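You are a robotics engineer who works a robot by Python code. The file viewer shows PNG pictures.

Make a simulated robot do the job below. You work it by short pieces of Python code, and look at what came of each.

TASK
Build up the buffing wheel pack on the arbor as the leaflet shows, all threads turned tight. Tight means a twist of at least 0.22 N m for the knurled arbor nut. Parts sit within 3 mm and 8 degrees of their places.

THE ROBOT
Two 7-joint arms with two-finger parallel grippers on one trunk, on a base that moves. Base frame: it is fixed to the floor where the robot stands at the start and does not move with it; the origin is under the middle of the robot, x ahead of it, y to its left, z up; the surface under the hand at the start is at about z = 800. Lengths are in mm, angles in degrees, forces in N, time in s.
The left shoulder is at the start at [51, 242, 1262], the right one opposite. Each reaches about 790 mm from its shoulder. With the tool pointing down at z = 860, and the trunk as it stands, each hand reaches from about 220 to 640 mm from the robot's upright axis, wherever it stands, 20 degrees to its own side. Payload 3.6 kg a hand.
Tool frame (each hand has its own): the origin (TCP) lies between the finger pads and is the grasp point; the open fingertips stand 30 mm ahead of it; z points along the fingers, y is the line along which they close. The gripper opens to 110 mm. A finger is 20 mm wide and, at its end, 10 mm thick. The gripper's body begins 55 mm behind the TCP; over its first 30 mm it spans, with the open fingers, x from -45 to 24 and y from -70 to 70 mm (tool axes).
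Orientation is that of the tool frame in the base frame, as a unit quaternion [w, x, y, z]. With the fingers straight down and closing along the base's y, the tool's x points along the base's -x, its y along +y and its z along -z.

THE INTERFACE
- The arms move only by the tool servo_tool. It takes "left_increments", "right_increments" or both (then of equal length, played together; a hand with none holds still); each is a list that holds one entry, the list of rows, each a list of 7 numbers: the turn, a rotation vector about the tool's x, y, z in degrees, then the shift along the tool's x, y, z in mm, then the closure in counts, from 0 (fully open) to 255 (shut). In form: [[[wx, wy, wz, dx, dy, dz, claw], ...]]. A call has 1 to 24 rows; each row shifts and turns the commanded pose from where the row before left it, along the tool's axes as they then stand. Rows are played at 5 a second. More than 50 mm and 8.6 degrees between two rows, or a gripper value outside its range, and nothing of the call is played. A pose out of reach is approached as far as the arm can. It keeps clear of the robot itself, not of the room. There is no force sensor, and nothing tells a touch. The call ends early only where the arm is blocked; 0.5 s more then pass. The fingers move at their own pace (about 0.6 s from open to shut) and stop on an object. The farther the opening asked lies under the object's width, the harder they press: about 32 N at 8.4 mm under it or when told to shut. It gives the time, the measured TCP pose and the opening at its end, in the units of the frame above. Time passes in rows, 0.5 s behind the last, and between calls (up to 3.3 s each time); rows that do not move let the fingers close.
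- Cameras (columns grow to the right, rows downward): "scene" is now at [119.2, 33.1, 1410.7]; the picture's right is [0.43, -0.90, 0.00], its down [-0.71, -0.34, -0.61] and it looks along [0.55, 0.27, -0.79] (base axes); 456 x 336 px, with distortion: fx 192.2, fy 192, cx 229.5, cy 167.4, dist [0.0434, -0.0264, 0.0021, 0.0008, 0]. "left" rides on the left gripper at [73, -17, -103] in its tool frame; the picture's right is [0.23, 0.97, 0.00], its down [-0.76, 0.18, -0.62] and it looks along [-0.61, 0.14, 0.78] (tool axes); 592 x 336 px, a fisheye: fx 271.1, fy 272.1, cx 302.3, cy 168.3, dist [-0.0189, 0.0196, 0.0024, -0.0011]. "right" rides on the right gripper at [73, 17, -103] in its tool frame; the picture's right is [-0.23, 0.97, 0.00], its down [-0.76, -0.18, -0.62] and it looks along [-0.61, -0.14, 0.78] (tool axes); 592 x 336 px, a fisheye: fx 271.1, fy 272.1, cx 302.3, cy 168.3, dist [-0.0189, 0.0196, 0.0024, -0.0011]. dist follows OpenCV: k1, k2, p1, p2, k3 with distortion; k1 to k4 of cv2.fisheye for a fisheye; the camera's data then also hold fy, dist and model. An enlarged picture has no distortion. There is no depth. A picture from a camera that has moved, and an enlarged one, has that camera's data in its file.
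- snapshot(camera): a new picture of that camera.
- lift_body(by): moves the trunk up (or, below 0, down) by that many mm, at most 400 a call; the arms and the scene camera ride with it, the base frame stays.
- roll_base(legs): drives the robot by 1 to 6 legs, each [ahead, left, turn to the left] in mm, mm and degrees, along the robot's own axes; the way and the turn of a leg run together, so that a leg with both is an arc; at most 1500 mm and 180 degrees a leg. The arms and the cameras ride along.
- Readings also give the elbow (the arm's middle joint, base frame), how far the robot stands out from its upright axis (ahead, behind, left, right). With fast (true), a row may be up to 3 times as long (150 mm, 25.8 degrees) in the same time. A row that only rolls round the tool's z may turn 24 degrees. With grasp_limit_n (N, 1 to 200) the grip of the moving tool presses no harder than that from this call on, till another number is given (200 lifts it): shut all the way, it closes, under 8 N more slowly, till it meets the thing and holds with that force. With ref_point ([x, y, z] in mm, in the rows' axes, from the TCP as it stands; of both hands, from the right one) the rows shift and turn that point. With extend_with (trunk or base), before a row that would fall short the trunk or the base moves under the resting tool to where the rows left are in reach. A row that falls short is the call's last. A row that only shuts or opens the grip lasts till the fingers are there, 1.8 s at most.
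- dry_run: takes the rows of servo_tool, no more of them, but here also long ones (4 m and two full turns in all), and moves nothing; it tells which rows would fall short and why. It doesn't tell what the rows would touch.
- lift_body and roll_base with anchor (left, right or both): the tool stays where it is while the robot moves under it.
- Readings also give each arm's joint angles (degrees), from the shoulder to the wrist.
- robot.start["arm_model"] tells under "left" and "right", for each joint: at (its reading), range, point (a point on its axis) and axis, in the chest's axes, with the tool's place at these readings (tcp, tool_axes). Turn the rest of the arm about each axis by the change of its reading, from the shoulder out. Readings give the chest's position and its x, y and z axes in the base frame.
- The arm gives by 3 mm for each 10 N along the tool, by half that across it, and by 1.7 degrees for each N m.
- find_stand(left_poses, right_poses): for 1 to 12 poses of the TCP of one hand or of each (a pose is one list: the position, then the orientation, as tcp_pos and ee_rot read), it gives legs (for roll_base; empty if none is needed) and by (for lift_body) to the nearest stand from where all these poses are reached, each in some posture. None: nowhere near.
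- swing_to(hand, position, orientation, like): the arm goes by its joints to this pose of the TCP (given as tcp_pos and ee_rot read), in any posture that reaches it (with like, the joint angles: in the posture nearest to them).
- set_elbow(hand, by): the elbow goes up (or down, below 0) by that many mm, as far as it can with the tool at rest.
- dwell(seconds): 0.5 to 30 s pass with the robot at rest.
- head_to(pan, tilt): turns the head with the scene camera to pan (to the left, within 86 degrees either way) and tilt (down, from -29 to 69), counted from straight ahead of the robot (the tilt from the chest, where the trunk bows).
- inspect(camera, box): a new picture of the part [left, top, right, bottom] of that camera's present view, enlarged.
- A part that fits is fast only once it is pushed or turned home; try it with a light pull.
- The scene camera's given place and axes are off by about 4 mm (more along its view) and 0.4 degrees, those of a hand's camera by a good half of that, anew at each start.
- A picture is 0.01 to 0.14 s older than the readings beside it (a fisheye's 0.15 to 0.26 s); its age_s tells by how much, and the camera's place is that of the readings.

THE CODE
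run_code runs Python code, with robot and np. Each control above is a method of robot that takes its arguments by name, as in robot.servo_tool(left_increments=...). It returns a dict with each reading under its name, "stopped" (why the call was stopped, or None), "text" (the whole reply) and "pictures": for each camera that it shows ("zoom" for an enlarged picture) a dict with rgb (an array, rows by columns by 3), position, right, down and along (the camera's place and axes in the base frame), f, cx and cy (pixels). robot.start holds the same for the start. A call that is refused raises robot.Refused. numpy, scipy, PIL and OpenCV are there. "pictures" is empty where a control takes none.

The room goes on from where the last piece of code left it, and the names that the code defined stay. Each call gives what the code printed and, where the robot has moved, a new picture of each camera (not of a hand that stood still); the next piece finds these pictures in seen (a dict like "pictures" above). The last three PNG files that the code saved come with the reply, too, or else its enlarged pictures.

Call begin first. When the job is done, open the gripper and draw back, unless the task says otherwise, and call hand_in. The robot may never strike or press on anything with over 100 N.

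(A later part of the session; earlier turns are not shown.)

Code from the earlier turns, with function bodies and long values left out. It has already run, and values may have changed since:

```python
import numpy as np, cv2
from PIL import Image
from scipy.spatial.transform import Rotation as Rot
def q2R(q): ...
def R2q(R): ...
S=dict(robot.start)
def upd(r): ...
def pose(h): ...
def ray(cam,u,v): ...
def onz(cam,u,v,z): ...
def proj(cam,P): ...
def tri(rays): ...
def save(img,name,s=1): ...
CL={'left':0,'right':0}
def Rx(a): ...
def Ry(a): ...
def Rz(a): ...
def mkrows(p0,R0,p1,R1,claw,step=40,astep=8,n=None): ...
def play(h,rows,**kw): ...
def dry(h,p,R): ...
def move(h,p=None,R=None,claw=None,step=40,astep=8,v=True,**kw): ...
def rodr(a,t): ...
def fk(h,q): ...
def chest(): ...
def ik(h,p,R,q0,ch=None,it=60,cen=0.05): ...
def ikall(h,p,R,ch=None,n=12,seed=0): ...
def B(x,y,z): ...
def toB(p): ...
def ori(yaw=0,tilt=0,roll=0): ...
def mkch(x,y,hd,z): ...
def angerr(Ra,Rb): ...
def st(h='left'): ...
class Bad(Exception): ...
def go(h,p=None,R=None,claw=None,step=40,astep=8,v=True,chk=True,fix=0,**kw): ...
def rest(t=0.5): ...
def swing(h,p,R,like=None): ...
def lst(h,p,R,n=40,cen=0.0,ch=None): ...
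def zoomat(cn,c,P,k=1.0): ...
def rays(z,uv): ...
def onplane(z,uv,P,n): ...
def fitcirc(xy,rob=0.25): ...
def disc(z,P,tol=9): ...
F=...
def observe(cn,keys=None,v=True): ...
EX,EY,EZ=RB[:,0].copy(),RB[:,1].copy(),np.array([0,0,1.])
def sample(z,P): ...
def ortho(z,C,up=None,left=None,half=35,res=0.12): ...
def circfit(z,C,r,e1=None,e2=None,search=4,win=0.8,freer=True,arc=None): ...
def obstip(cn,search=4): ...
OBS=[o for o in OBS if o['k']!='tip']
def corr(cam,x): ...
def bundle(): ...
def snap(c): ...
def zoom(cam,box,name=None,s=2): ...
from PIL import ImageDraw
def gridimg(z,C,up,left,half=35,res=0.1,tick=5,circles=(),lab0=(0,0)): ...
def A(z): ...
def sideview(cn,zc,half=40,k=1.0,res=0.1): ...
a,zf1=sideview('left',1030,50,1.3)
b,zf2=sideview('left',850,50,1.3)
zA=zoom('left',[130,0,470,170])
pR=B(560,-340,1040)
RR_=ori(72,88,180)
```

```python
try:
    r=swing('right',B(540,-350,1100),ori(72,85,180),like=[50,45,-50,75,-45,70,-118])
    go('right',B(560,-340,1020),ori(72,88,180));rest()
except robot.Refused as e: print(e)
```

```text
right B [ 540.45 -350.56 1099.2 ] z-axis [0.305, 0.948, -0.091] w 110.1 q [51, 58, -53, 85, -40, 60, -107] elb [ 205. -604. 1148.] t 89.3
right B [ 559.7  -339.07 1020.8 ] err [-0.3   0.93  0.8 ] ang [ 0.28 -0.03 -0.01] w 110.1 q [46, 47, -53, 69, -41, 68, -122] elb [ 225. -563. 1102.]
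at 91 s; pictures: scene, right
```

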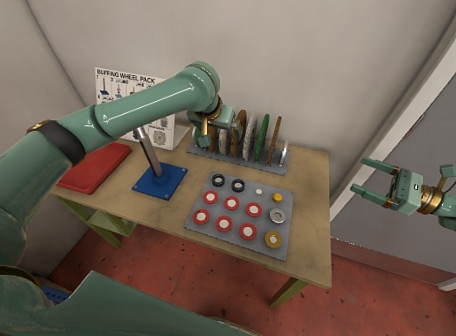

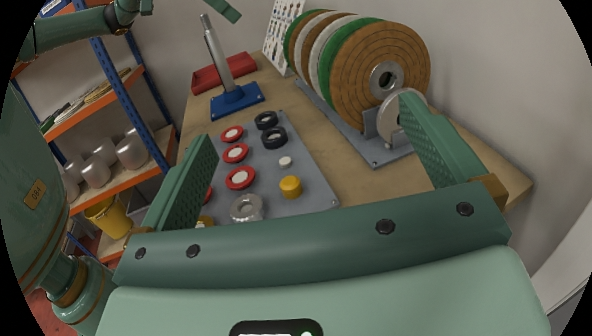

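```python
cr=snap('right')
zb=zoom('right',[320,10,440,130],'a.png')
zc=zoom('right',[330,90,430,190],'b.png')
zd=zoom('left',[140,0,239,99],'c.png')
```

```text
at 91 s; pictures: a.png, b.png, c.png
```

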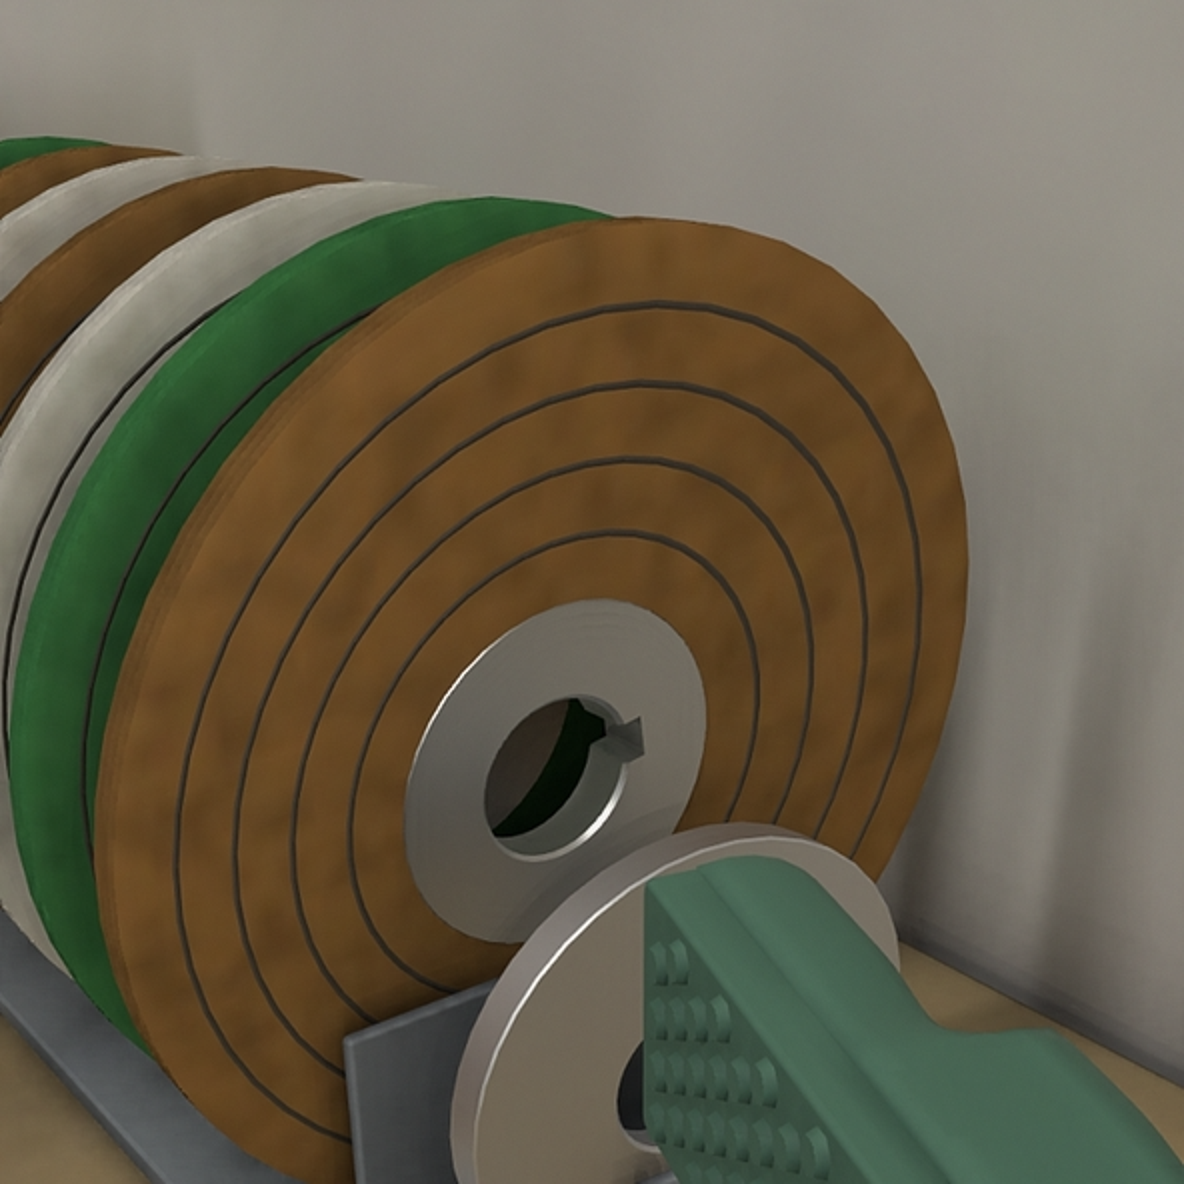

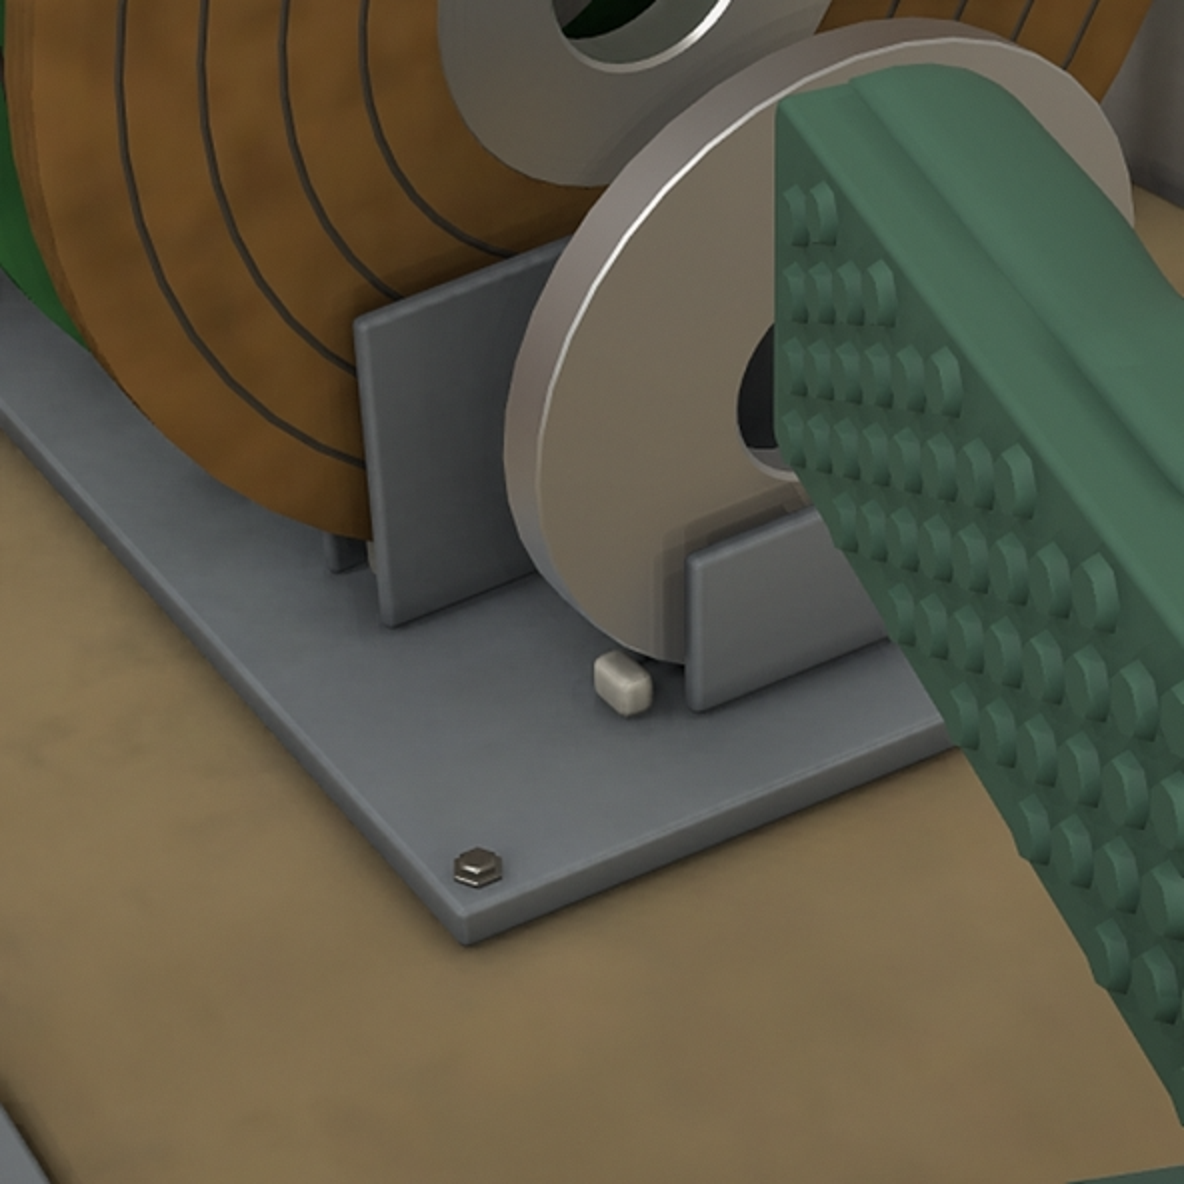

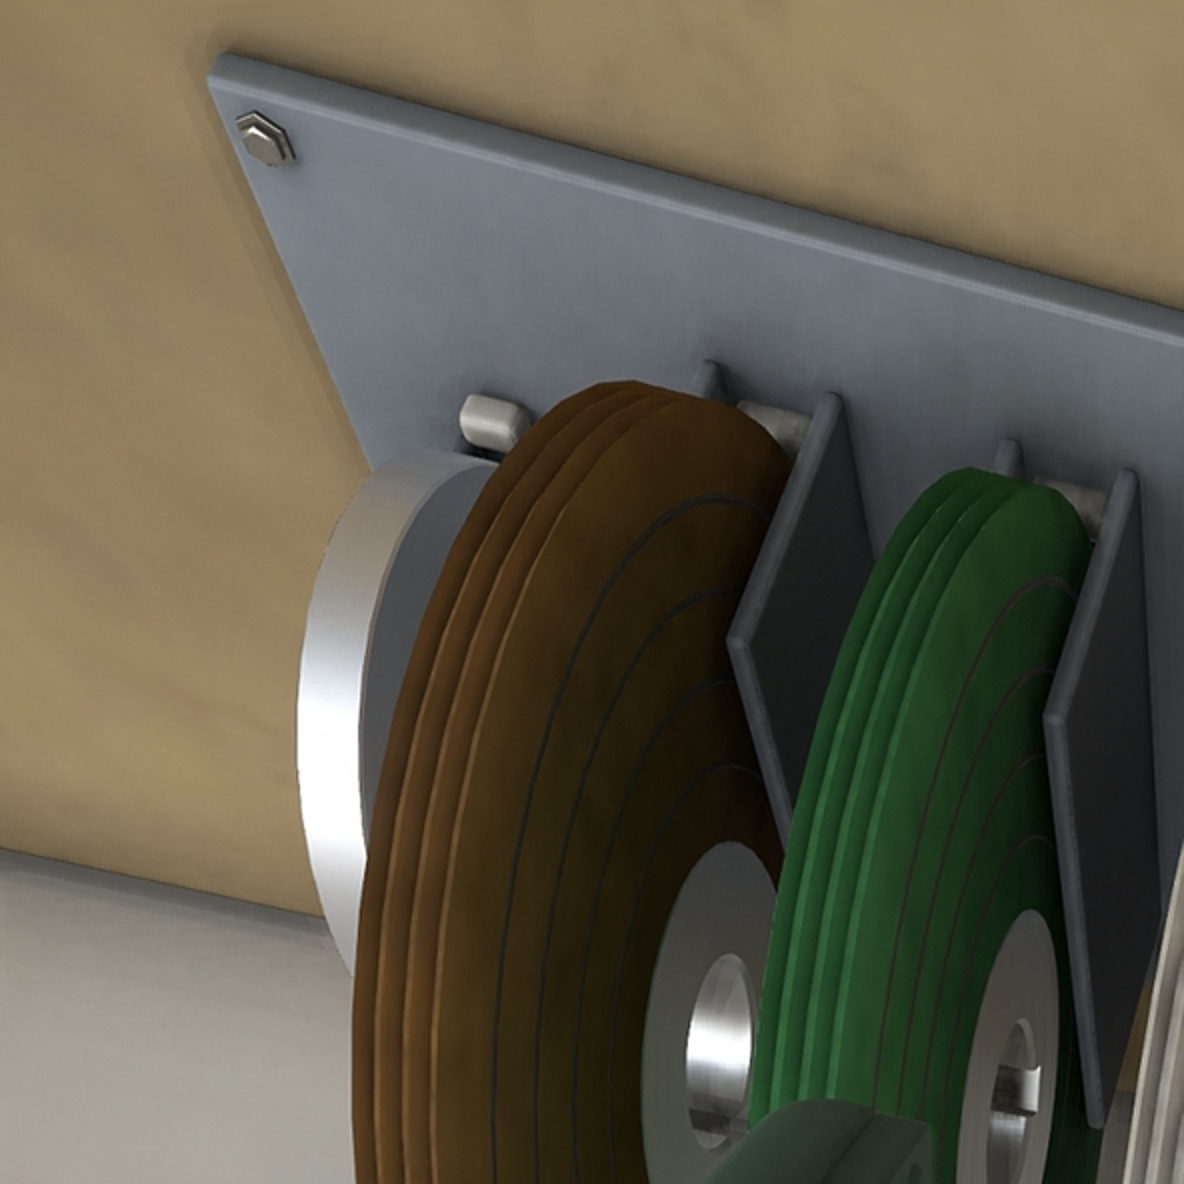

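```python
def T2(za,pa,zb_,pb,s=2):
    X,e=tri([ray(za,pa[0]/s-.25,pa[1]/s-.25),ray(zb_,pb[0]/s-.25,pb[1]/s-.25)]);return toB(X),np.round(e,2)
print('bolt',T2(zc,(479,858),zd,(259,141)))
print('corner top',T2(zc,(461,908),zd,(213,80)))
print('corner bot',T2(zc,(465,944),zd,(226,55)))
print('stop',T2(zc,(622,680),zd,(494,420)))
print('cheek foot',T2(zc,(392,625),zd,(710,362)))
b=T2(zc,(479,858),zd,(259,141))[0]
bl=toB(onz(zA,977/2,579/2,b[2]));print('left bolt',bl, toB(onz(zA,133/2,355/2,b[2])))
for n,uv in dict(c7r=(710,362),c7l=(833,394),c6r=(1010,440),c6l=(1127,470)).items(): print(n,toB(onz(zd,uv[0]/2,uv[1]/2,b[2]-3)))
for n,uv in dict(c5r=(478,485),c5l=(513,494),c4r=(570,510),c4l=(603,518),c3r=(659,532),c2r=(744,553),c1r=(826,574)).items(): print(n,toB(onz(zA,uv[0]/2,uv[1]/2,b[2]-3)))
```

```text
bolt (array([ 696.27, -146.93,  811.67]), array([0.84, 0.84]))
corner top (array([ 690.22, -152.13,  808.71]), array([0.56, 0.56]))
corner bot (array([ 690.3 , -152.72,  802.06]), array([0.3, 0.3]))
stop (array([ 735.13, -124.04,  813.55]), array([0.82, 0.82]))
cheek foot (array([716.25, -84.45, 809.58]), array([0.68, 0.68]))
left bolt [696.68 296.07 811.67] [ 694.8  -145.72  811.67]
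c7r [716.2  -84.69 808.67]
c7l [716.32 -64.46 808.67]
c6r [716.49 -34.75 808.67]
c6l [716.53 -14.72 808.67]
c5r [719.77  16.52 808.67]
c5l [719.84  35.47 808.67]
c4r [720.78  67.04 808.67]
c4l [720.56  85.57 808.67]
c3r [720.43 117.6  808.67]
c2r [720.08 167.56 808.67]
c1r [720.21 217.63 808.67]
at 91 s; pictures: none, as the robot has not moved
```

```python
C=onplane(zb,[(556/2,778/2)],B(0,-81.6,0),EY)[0];print(toB(C))
d=circfit(zb,C,36,EX,EZ,search=4,win=2.5);print(toB(d[0]),d[1:])
C=d[0]
a=gridimg(zb,C,EZ,-EX,half=110,res=0.25,tick=10,circles=[100,36])
b=gridimg(zb,C,EZ,-EX,half=26.4,res=0.06,tick=2,circles=[16.5])
save(np.hstack([a,b]),'a.png')
```

```text
[770.28 -81.6  908.49]
[769.87 -81.6  908.08] (35.970370807854174, 0.4777777777777778)
at 91 s; pictures: a.png
```

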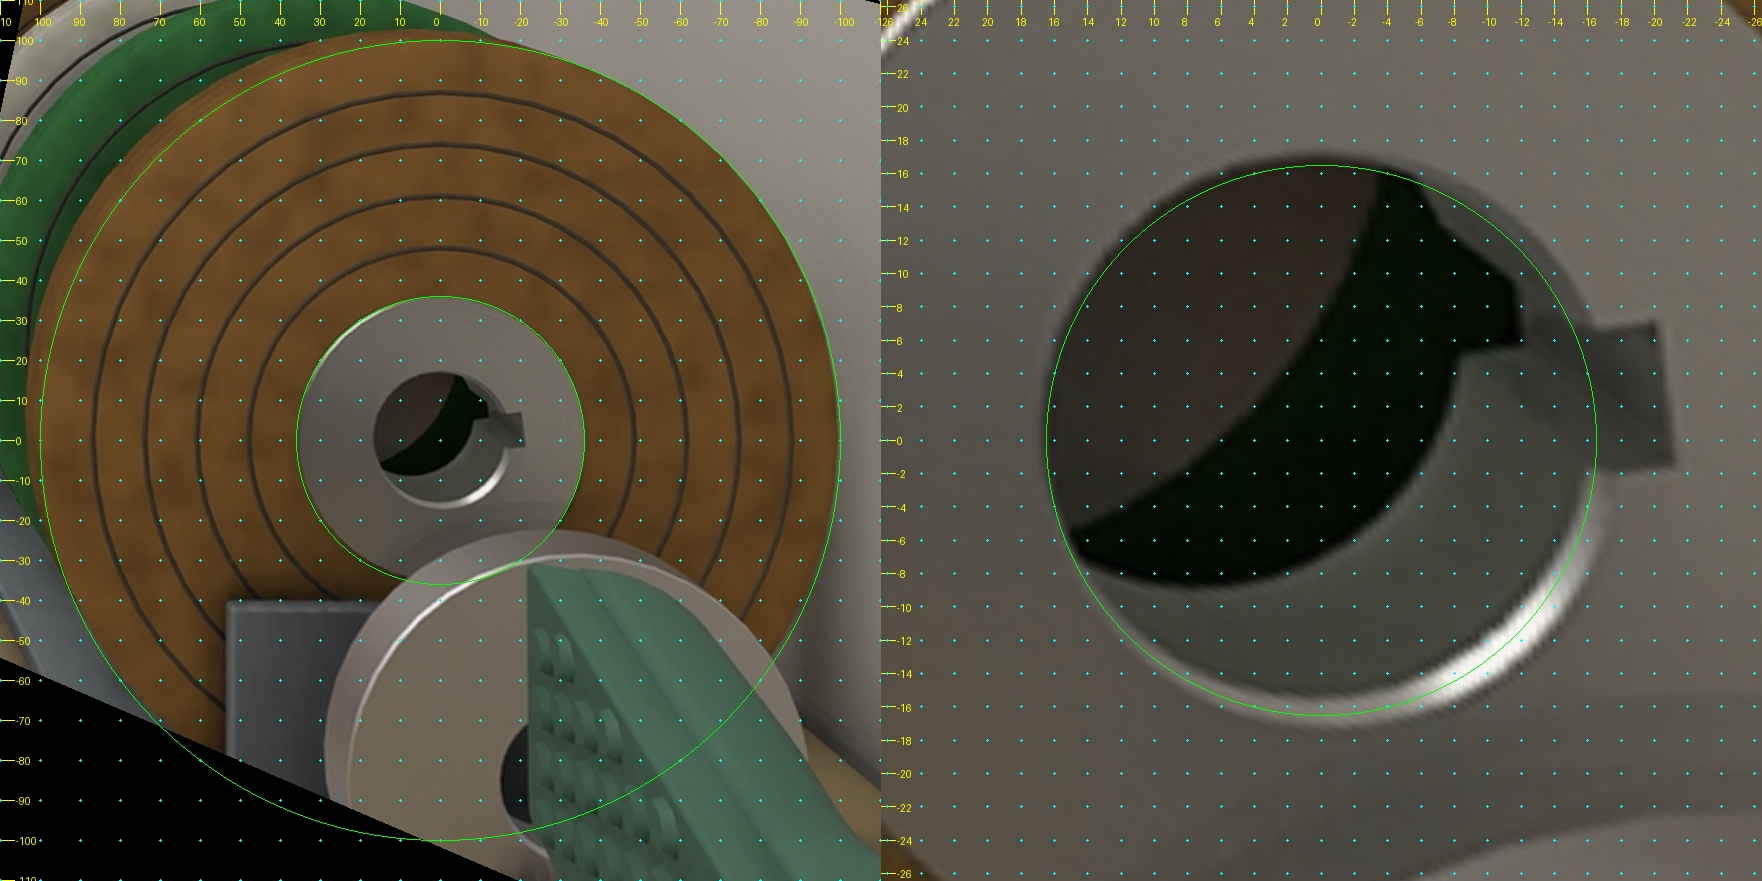

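```python
def roll(h,a,step=22):
    n=int(np.ceil(abs(a)/step));return play(h,[[0,0,a/n,0,0,0,CL[h]]]*n)
go('left',B(540,90,1090),ori(0,45))
roll('left',180);st()
WY={f'W{i}':-74.6+50.1*(7-i) for i in range(1,8)};WY['FR']=-124.3;WY['FL']=275.5
def hubview(w,cn='left',half=30,res=0.15,c=None):
    c=c or snap(cn);fl=w[0]=='F'
    s=np.sign(toB(c['position'])[1]-WY[w]);C=B(770,WY[w]+s*(5 if fl else 7),859 if fl else 908.5)
    z=zoomat(cn,c,C)
    if z is None:return None
    d=toB(c['position']-C);g=np.degrees(np.arcsin(abs(d[1])/np.linalg.norm(d)))
    im=Image.fromarray(gridimg(z,C,EZ,-EX,half,res,tick=10,circles=[16.5]));ImageDraw.Draw(im).text((150,40),f"{w} g={g:.0f}",fill=(255,255,255))
    return np.array(im)
go('left',B(560,95,1090),ori(0,50,180));rest()
```

```text
left B [ 540.89   90.23 1089.2 ] err [ 0.89  0.23 -0.8 ] ang [-0.03 -0.01  0.16] w 109.9 q [65, 45, -62, 120, 66, -103, 96] elb [ 271.  335. 1155.]
left B [ 540.36   89.74 1088.5 ] z-axis [0.707, 0.001, -0.707] w 109.9 q [85, 49, -85, 120, 66, -92, -77] elb [ 281.  351. 1224.] t 93.9
left B [ 559.93   95.06 1090.6 ] err [-0.07  0.06  0.6 ] ang [0.05 0.17 0.08] w 109.9 q [83, 50, -85, 118, 59, -87, -79] elb [ 275.  354. 1218.]
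at 95 s; pictures: scene, left
```

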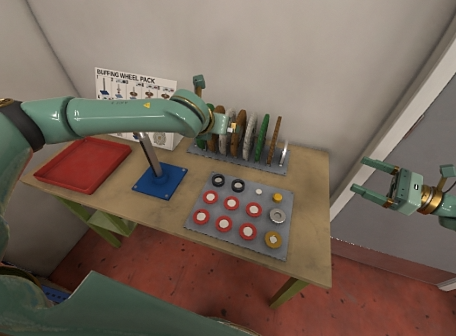

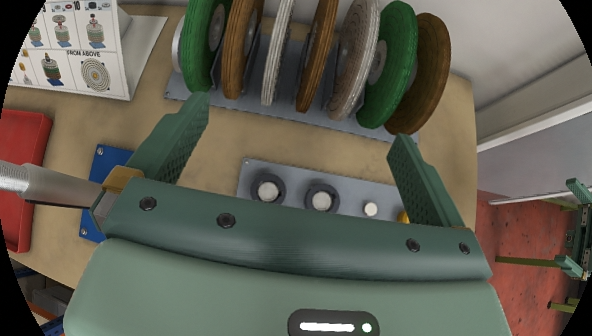

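```python
HV={}
for y,ws in [(108,['W1','W5']),(58,['W2','W6']),(8,['W3']),(-42,['W4','FR'])]:
    go('left',B(580,y,1070),ori(0,62,180),v=False);rest();c=snap('left')
    for w in ws: HV[w]=hubview(w,c=c)
go('left',B(580,150,1090),ori(0,60,180));rest();HV['W4b']=hubview('W4');HV['FL']=hubview('FL')
ks=list(HV);print(ks)
save(np.vstack([np.hstack([HV[k] for k in ks[i:i+3]]) for i in (0,3,6)]),'a.png')
```

```text
left B [ 578.65  147.39 1088.6 ] err [-1.35 -2.61 -1.4 ] ang [-0.14 -0.4   0.41] w 109.9 q [78, 58, -85, 117, 40, -73, -82] elb [ 245.  381. 1210.]
['W1', 'W5', 'W2', 'W6', 'W3', 'W4', 'FR', 'W4b', 'FL']
at 102 s; pictures: scene, left, a.png
```

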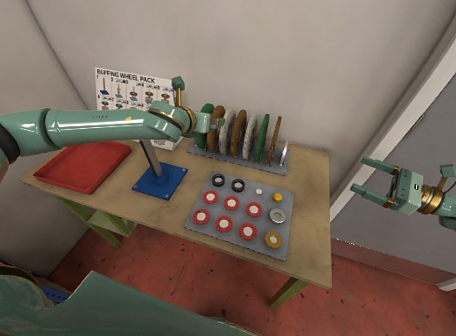

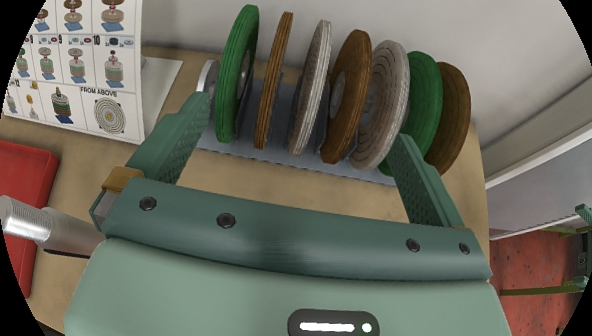

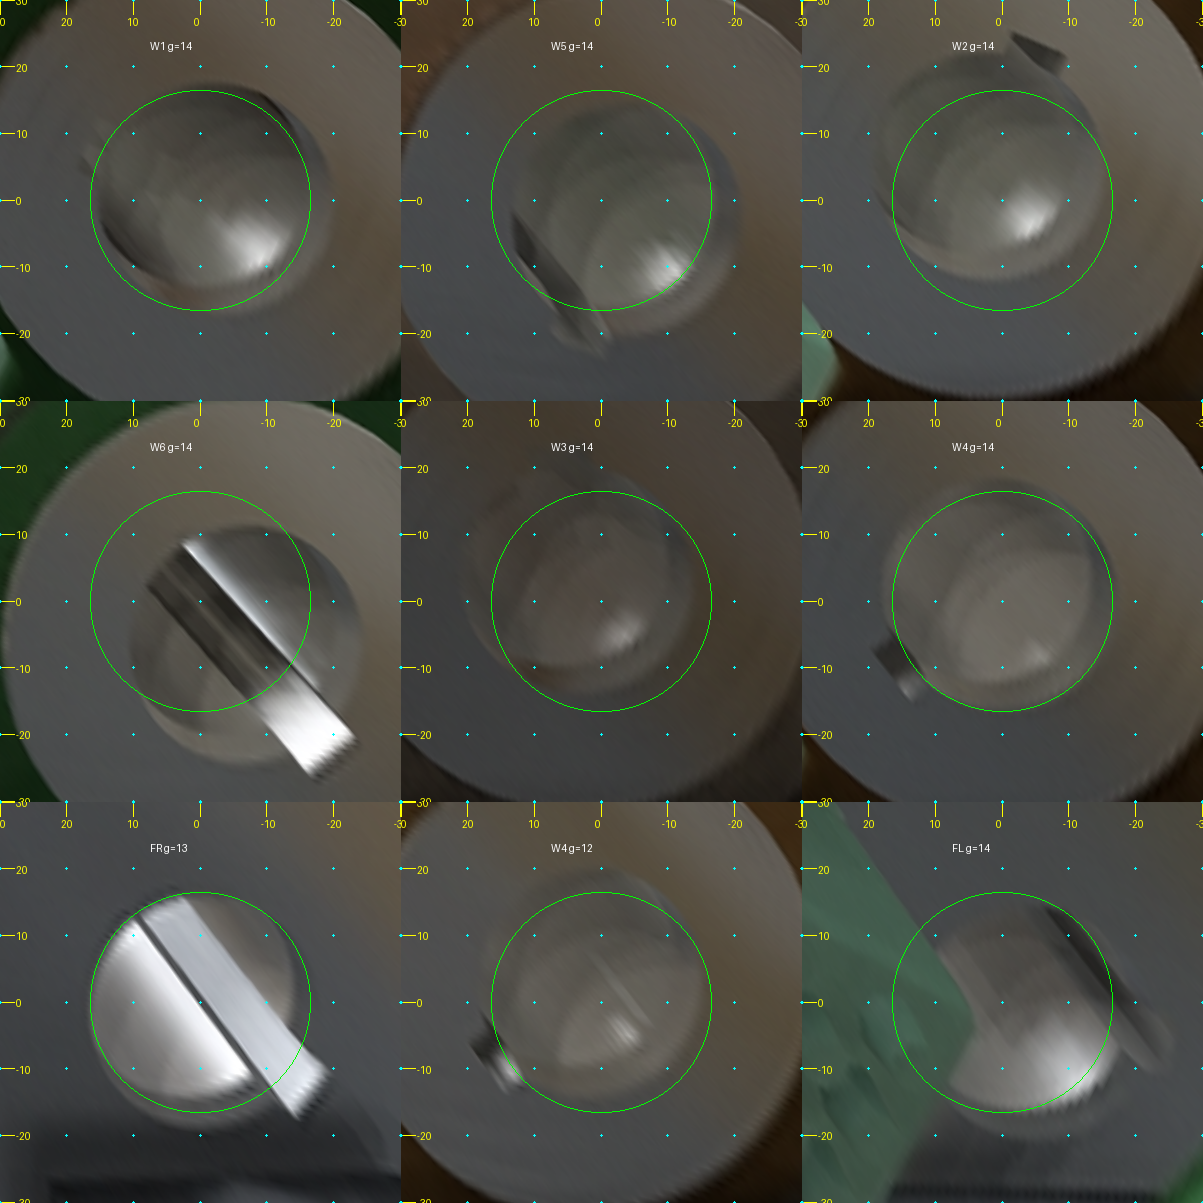

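```python
go('left',B(520,80,1090),ori(0,45,180))
go('left',B(500,45,980),ori(0,30,180));rest()
c=snap('left');cr=snap('right')
F['k1']=B(567,99.6,830);F['k2']=B(566.6,18,830);F['nut']=B(483,-145,830);F['cap']=B(565.6,-145.4,835)
ims=[];ims2=[]
for k in ['k1','k2','r5']:
    z=zoomat('left',c,F[k]);ims.append(z['rgb']);globals()['zl_'+k]=z
    z=zoomat('right',cr,F[k]);ims2.append(z['rgb']);globals()['zr_'+k]=z
save(np.vstack([np.hstack(ims),np.hstack(ims2)]),'a.png')
```

```text
left B [ 520.02   82.14 1090.8 ] err [0.02 2.14 0.8 ] ang [ 0.14 -0.14 -0.26] w 109.9 q [86, 50, -87, 125, 68, -95, -73] elb [ 283.  349. 1230.]
left B [499.84  45.84 981.6 ] err [-0.16  0.84  1.6 ] ang [-0.25  0.14 -0.15] w 109.9 q [78, 41, -91, 115, 71, -92, -73] elb [ 302.  315. 1182.]
at 105 s; pictures: scene, left, a.png
```

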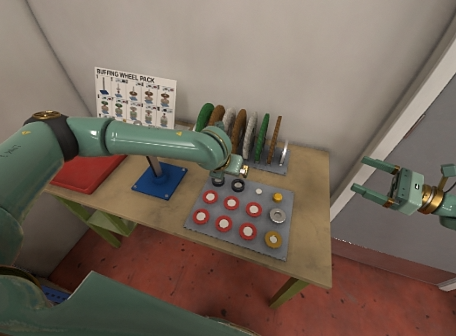

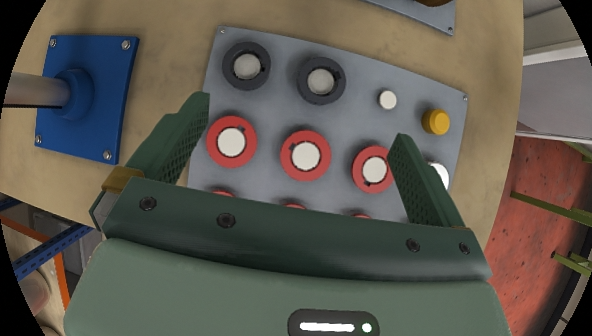

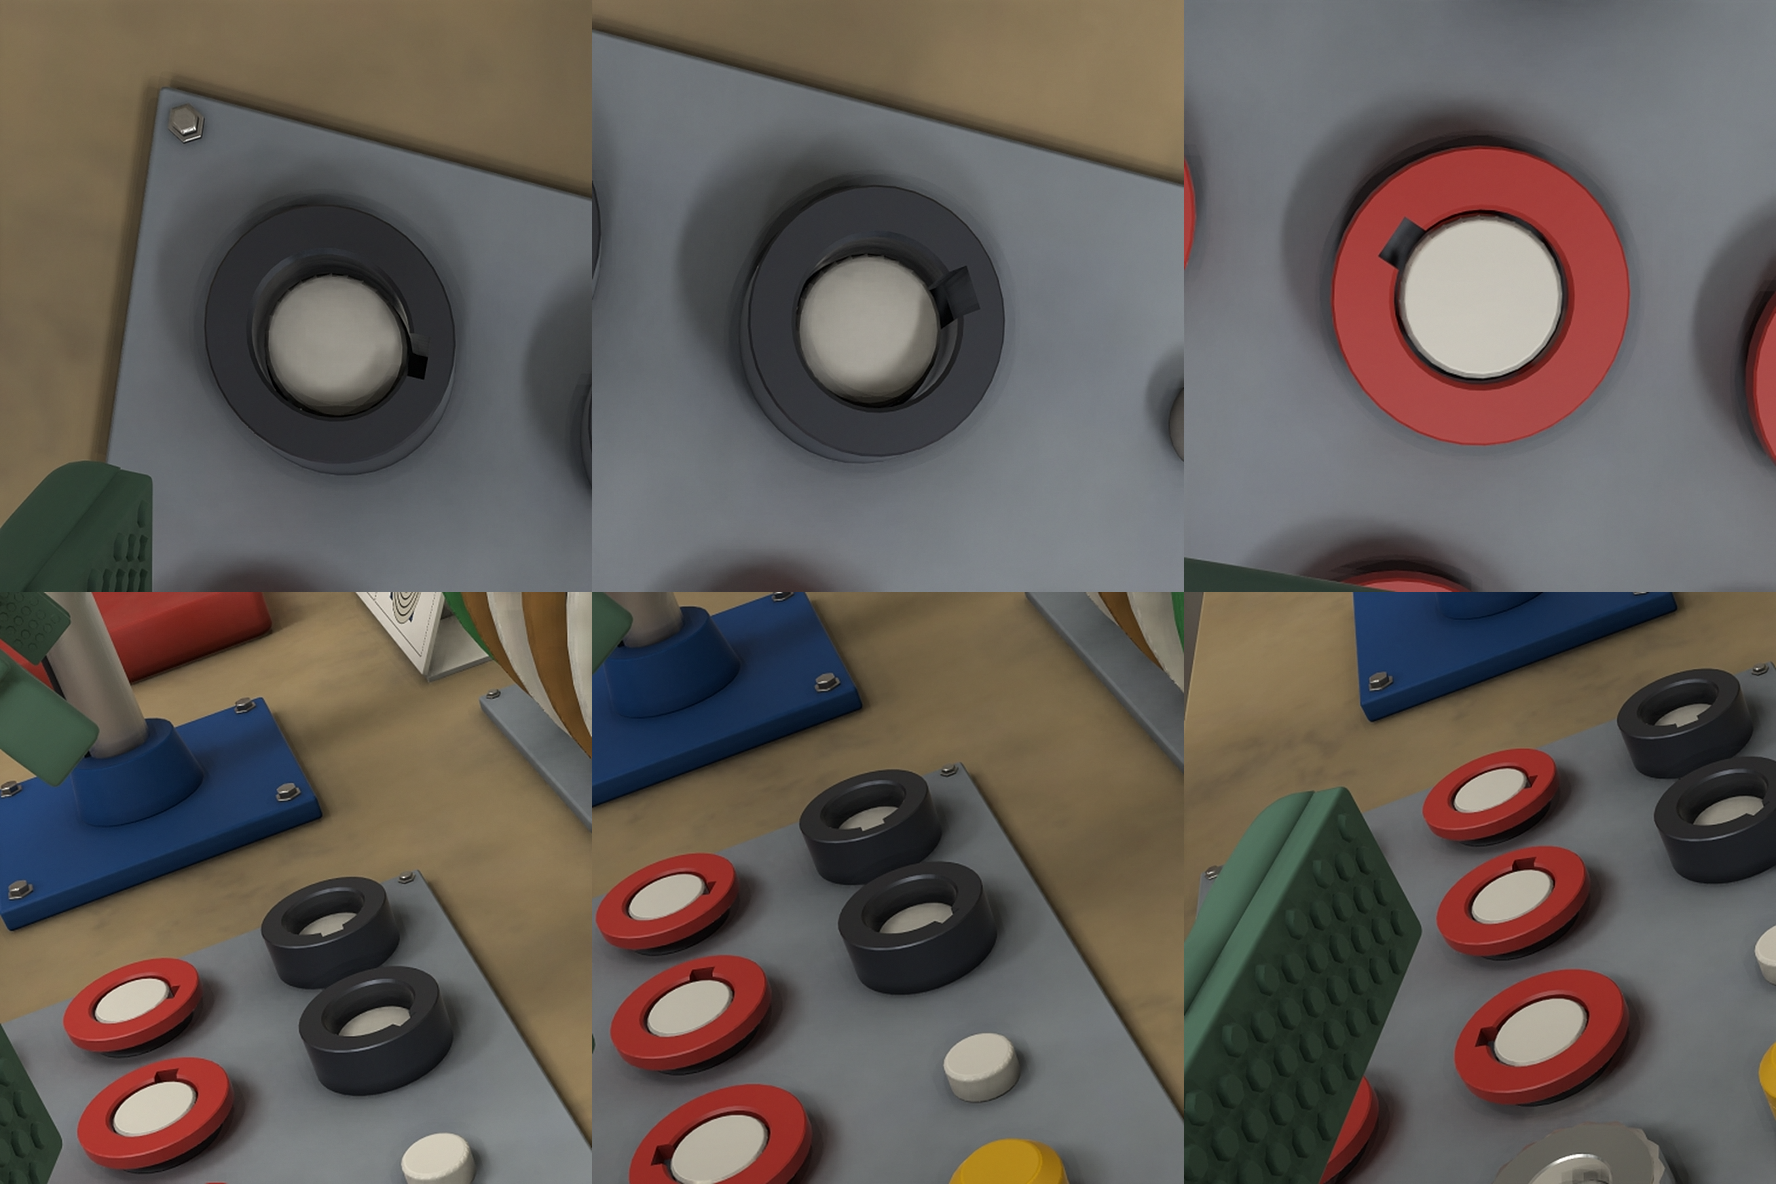

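```python
print('bolt',T2(zl_k1,(185,121),zr_k1,(405,284),1))
print('corner',T2(zl_k1,(164,89),zr_k1,(418,280),1))
print('k1 top',T2(zl_k1,(330,327),zr_k1,(324,321),1))
print('k2 top',T2(zl_k2,(876-592,320),zr_k2,(910-592,905-592),1))
print('r5 keyway',T2(zl_r5,(1405-1184,217),zr_r5,(1533-1184,857-592),1))
def side(z,C,half=35,res=0.12):
    d=np.array(C)-z['position'];d[2]=0;d/=np.linalg.norm(d);return gridimg(z,C,EZ,np.cross(EZ,d),half,res,lab0=(C[2],0))
d=circfit(zl_r5,F['r5'],27,search=3,win=1.5);print(toB(d[0]),d[1:])
d=circfit(zl_k2,B(566.6,18,828),24.5,search=3,win=1.5);print(toB(d[0]),d[1:])
d2=circfit(zl_k1,B(567,99.6,828),24.5,search=3,win=1.5);print(toB(d2[0]),d2[1:])
a=gridimg(zl_k2,d[0],EX,EY,35,0.12,circles=[16.5,25]);b=gridimg(zl_k1,d2[0],EX,EY,35,0.12,circles=[16.5,25]);c_=gridimg(zl_r5,F['r5'],EX,EY,35,0.12,circles=[16.5,27])
r1=np.hstack([b,a,c_])
r2=np.hstack([side(zr_k1,B(567,99.6,820)),side(zr_k2,B(566.6,18,820)),side(zr_r5,B(484,18.4,820))])
save(np.vstack([r1,r2]),'a.png')
```

```text
bolt (array([609.15, 139.37, 811.38]), array([1.36, 1.36]))
corner (array([615.68, 145.48, 807.92]), array([1.46, 1.46]))
k1 top (array([570.14, 100.39, 828.28]), array([0.54, 0.54]))
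k2 top (array([568.93,  18.7 , 828.06]), array([0.97, 0.97]))
r5 keyway (array([497.46,  35.86, 823.78]), array([0.64, 0.64]))
[484.62  18.57 822.47] (27.56556541344459, 0.7444444444444445)
[564.05  20.54 828.  ] (24.36552024937882, 0.3333333333333333)
[564.65  97.65 828.  ] (24.581777852466658, 0.28888888888888886)
at 105 s; pictures: a.png
```

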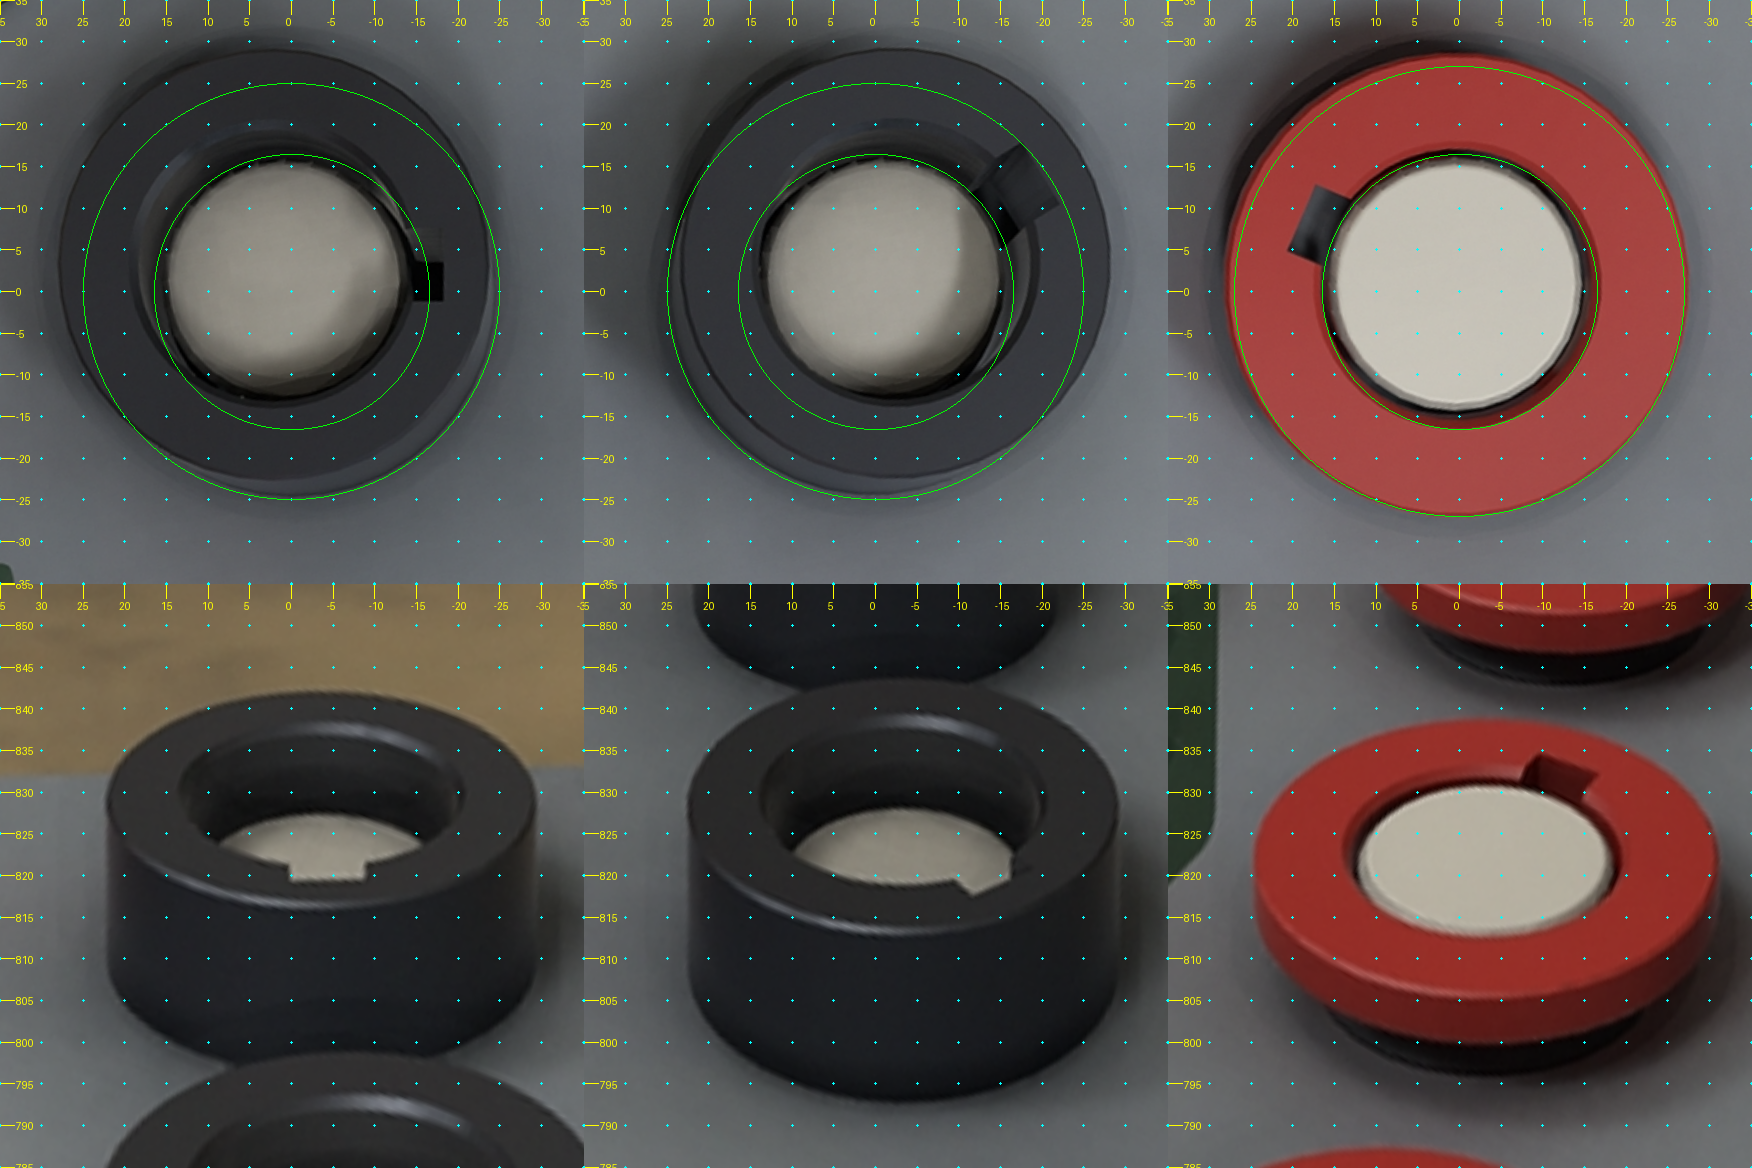

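```python
def corr(cam,x):
    raw=cam.get('raw') or {a:b for a,b in cam.items() if a!='rgb'}
    Rc=np.c_[raw['right'],raw['down'],raw['along']];R2=Rc@Rot.from_rotvec(x[3:],degrees=True).as_matrix()
    o=dict(cam);o['raw']=raw;o['position']=raw['position']+Rc@x[:3];o['right'],o['down'],o['along']=R2.T;return o
PEGS=['r1','r2','r3','r4','r5','r6','ws']
OBS=[o for o in OBS if o['k']!='em']
def obstip(cn,search=4,add=True):
    c=snap(cn);z=zoomat(cn,c,F['tip'])
    if z is None: return
    d=circfit(z,F['tip'],9.5,search=search)
    if d is None: print('no fit');return z
    print(cn,'tip',toB(d[0]),round(d[1],2),round(d[2],2))
    if d[2]>0.6 and add: OBS.append(dict(cn=cn,k='tip',t=S['clock'],cam={a:b for a,b in z.items() if a!='rgb'},uv=proj(z,d[0])[0],r=d[1]))
    return z
observe('left',PEGS);observe('right',PEGS)
go('left',B(500,60,1150),ori(0,30,180))
go('left',B(520,330,1180),ori(0,25,180));rest();obstip('left')
observe('scene',PEGS)
for p,R in [((520,-230,1020),ori(80,60,180)),((470,-100,1050),ori(60,35,180)),((430,-60,1000),ori(20,40,180)),((440,40,1170),ori(70,70,180)),((450,100,1170),ori(70,78,180))]:
    try:
        go('right',B(*p),R);rest();observe('right',PEGS)
        if p[2]>1100: zt=obstip('right')
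    except Bad: pass
save(zt['rgb'],'a.png')
```

```text
left r4[485.1, 100.2] r14.0; r5[484.7, 18.8] r14.0; r6[484.2, -62.7] r14.0
right r4[487.5, 100.9] r13.6; r5[487.0, 18.5] r13.9; r6[486.1, -63.2] r13.9
left B [ 499.01   57.38 1148.4 ] err [-0.99 -2.62 -1.6 ] ang [ 0.28 -0.29  0.35] w 109.9 q [99, 44, -84, 119, 101, -107, -71] elb [ 303.  326. 1281.]
left B [ 519.83  332.31 1181.8 ] err [-0.17  2.31  1.8 ] ang [ 0.02 -0.13 -0.34] w 109.9 q [96, 73, -75, 98, 114, -100, -125] elb [ 177.  422. 1271.]
left tip [ 512.58  328.48 1079.09] 9.44 1.0
scene r1[402.4, 101.2] r13.7; r2[401.8, 19.7] r13.8; r3[401.3, -62.2] r13.7; r4[485.3, 100.6] r13.8; r5[484.5, 18.8] r13.7; r6[484.1, -62.8] r13.8; ws[401.0, -143.8] r9.8
right B [ 519.9  -231.66 1019.8 ] err [-0.1  -1.66 -0.2 ] ang [ 0.14  0.02 -0.51] w 110.1 q [67, 49, -76, 93, -69, 48, -76] elb [ 262. -569. 1163.]
right r1[405.4, 99.0] r13.9; r2[404.8, 17.3] r13.8; r3[404.1, -64.1] r13.9; r4[487.6, 98.9] r13.9; r5[486.9, 17.2] r13.9; r6[486.2, -64.4] r14.0; ws[403.5, -145.3] r10.0
right B [ 468.2  -98.8 1051.2] err [-1.8  1.2  1.2] ang [-0.03 -0.02  0.14] w 110.1 q [93, 28, -97, 110, -127, 60, 13] elb [ 346. -473. 1246.]
right r1[405.2, 100.6] r14.0; r2[404.7, 18.8] r14.0; r3[404.2, -62.8] r13.9; r4[487.8, 100.1] r14.0; r5[487.2, 18.3] r14.0; r6[486.6, -63.2] r14.0
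right B [432.94 -59.2  998.4 ] err [ 2.94  0.8  -1.6 ] ang [-0.23  0.12 -0.05] w 110.1 q [99, 6, -116, 114, -164, 83, 82] elb [ 373. -358. 1273.]
right r2[403.6, 18.0] r14.0; r3[403.1, -63.6] r14.0; r4[486.7, 99.2] r14.0; r5[486.2, 17.7] r14.0; r6[485.7, -64.1] r14.1
right hand would fall short: row 3, 4, 5, 6, 7, 8 (row 3: joint 5 at its end (1 is at the shoulder); short by 10.0 mm and 4.0 degrees; another posture of the arm reaches the last pose; with extend_with the robot looks for a place from which the rows are in reach)
right hand would fall short: row 2, 3, 4, 5, 6, 7, 8 (row 2: joint 5 at its end (1 is at the shoulder); short by 5.0 mm and 1.0 degrees; another posture of the arm reaches the last pose; with extend_with the robot looks for a place from which the rows are in reach)
Traceback (most recent call last):
  File "code37", line 25, in <module>
    save(zt['rgb'],'a.png')
         ^^
NameError: name 'zt' is not defined
at 115 s; pictures: scene, right, left, 352_zoom.png, 353_zoom.png, 354_zoom.png
```

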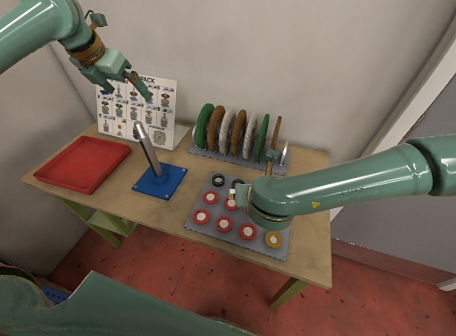

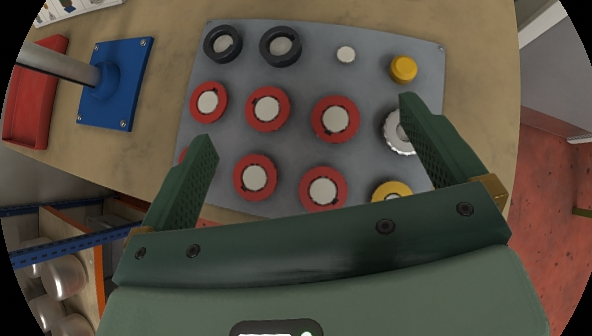

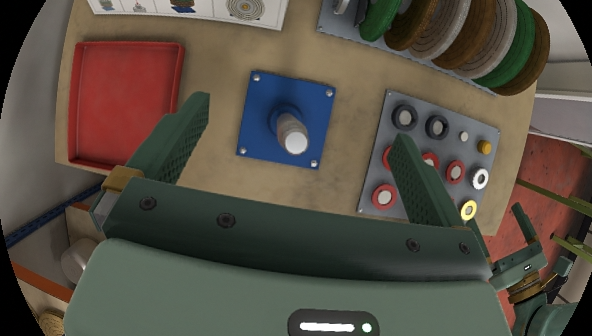

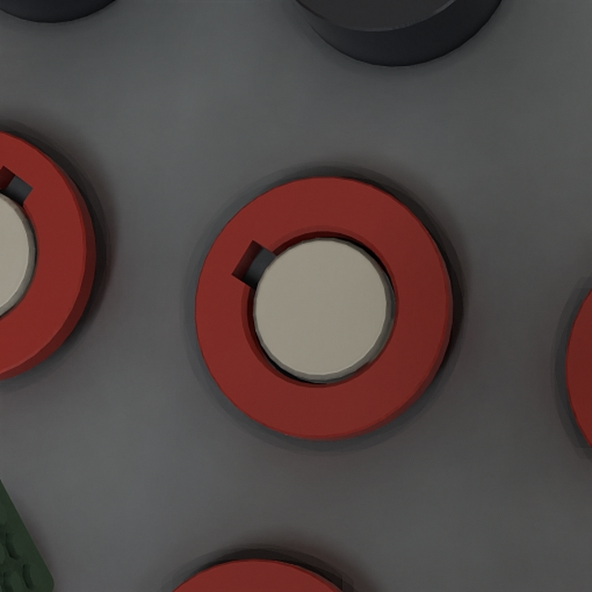

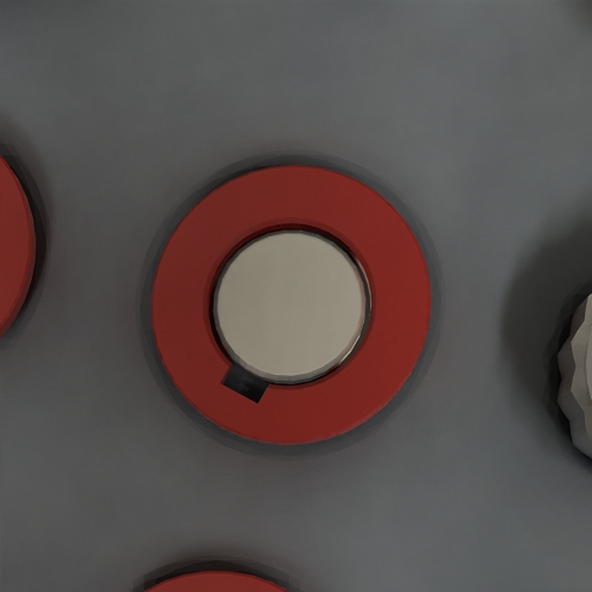

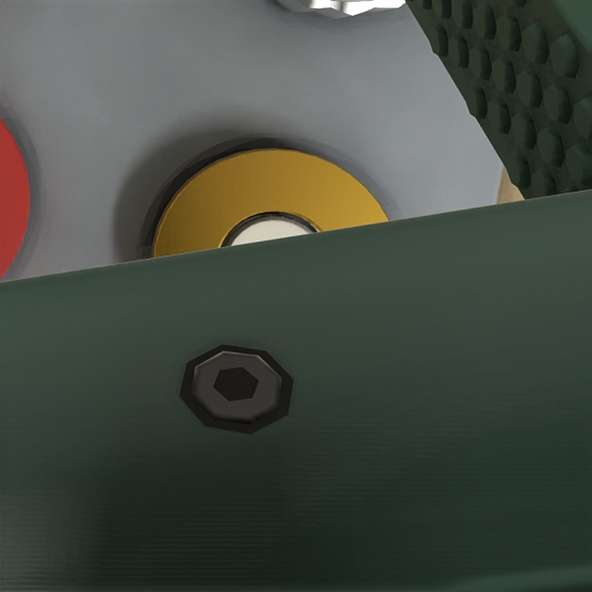

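```python
go('right',B(470,-100,1080),ori(60,35,180))
go('right',B(500,-200,1130),ori(75,70,180))
lst('right',B(450,100,1170),ori(70,78,180),n=24,cen=0.03)
```

```text
right B [ 469.64 -100.09 1080.6 ] err [-0.36 -0.09  0.6 ] ang [ 0.27  0.02 -0.07] w 110.1 q [112, 25, -115, 111, -113, 43, 23] elb [ 345. -457. 1336.]
right B [ 500.24 -200.99 1129.9 ] err [ 0.24 -0.99 -0.1 ] ang [-0.22 -0.43 -0.02] w 110.1 q [82, 54, -85, 108, -58, 31, -62] elb [ 260. -585. 1220.]
5 [45, -9, -48, 100, -159, 61, -21] [ 273. -283. 1044.]
7 [48, -6, -51, 100, -157, 58, -16] [ 284. -295. 1052.]
8 [52, -3, -55, 100, -156, 54, -9] [ 300. -310. 1065.]
18 [58, 1, -62, 100, 51, -48, -154] [ 319. -329. 1088.]
19 [59, 1, -62, 100, 51, -48, -153] [ 321. -331. 1091.]
26 [64, 3, -68, 100, 48, -43, -146] [ 335. -342. 1112.]
27 [67, 4, -70, 100, 46, -41, -143] [ 341. -348. 1124.]
8 [71, 6, -75, 100, -156, 38, 23] [ 350. -354. 1142.]
30 [78, 7, -82, 100, 37, -33, -125] [ 362. -361. 1176.]
30 [96, 7, -101, 100, 10, -27, -83] [ 374. -358. 1266.]
10 [109, 2, -115, 100, 154, 29, 119] [ 367. -337. 1330.]
20 [119, -3, -125, 100, -21, -35, -21] [ 351. -310. 1374.]
at 119 s; pictures: scene, right
```

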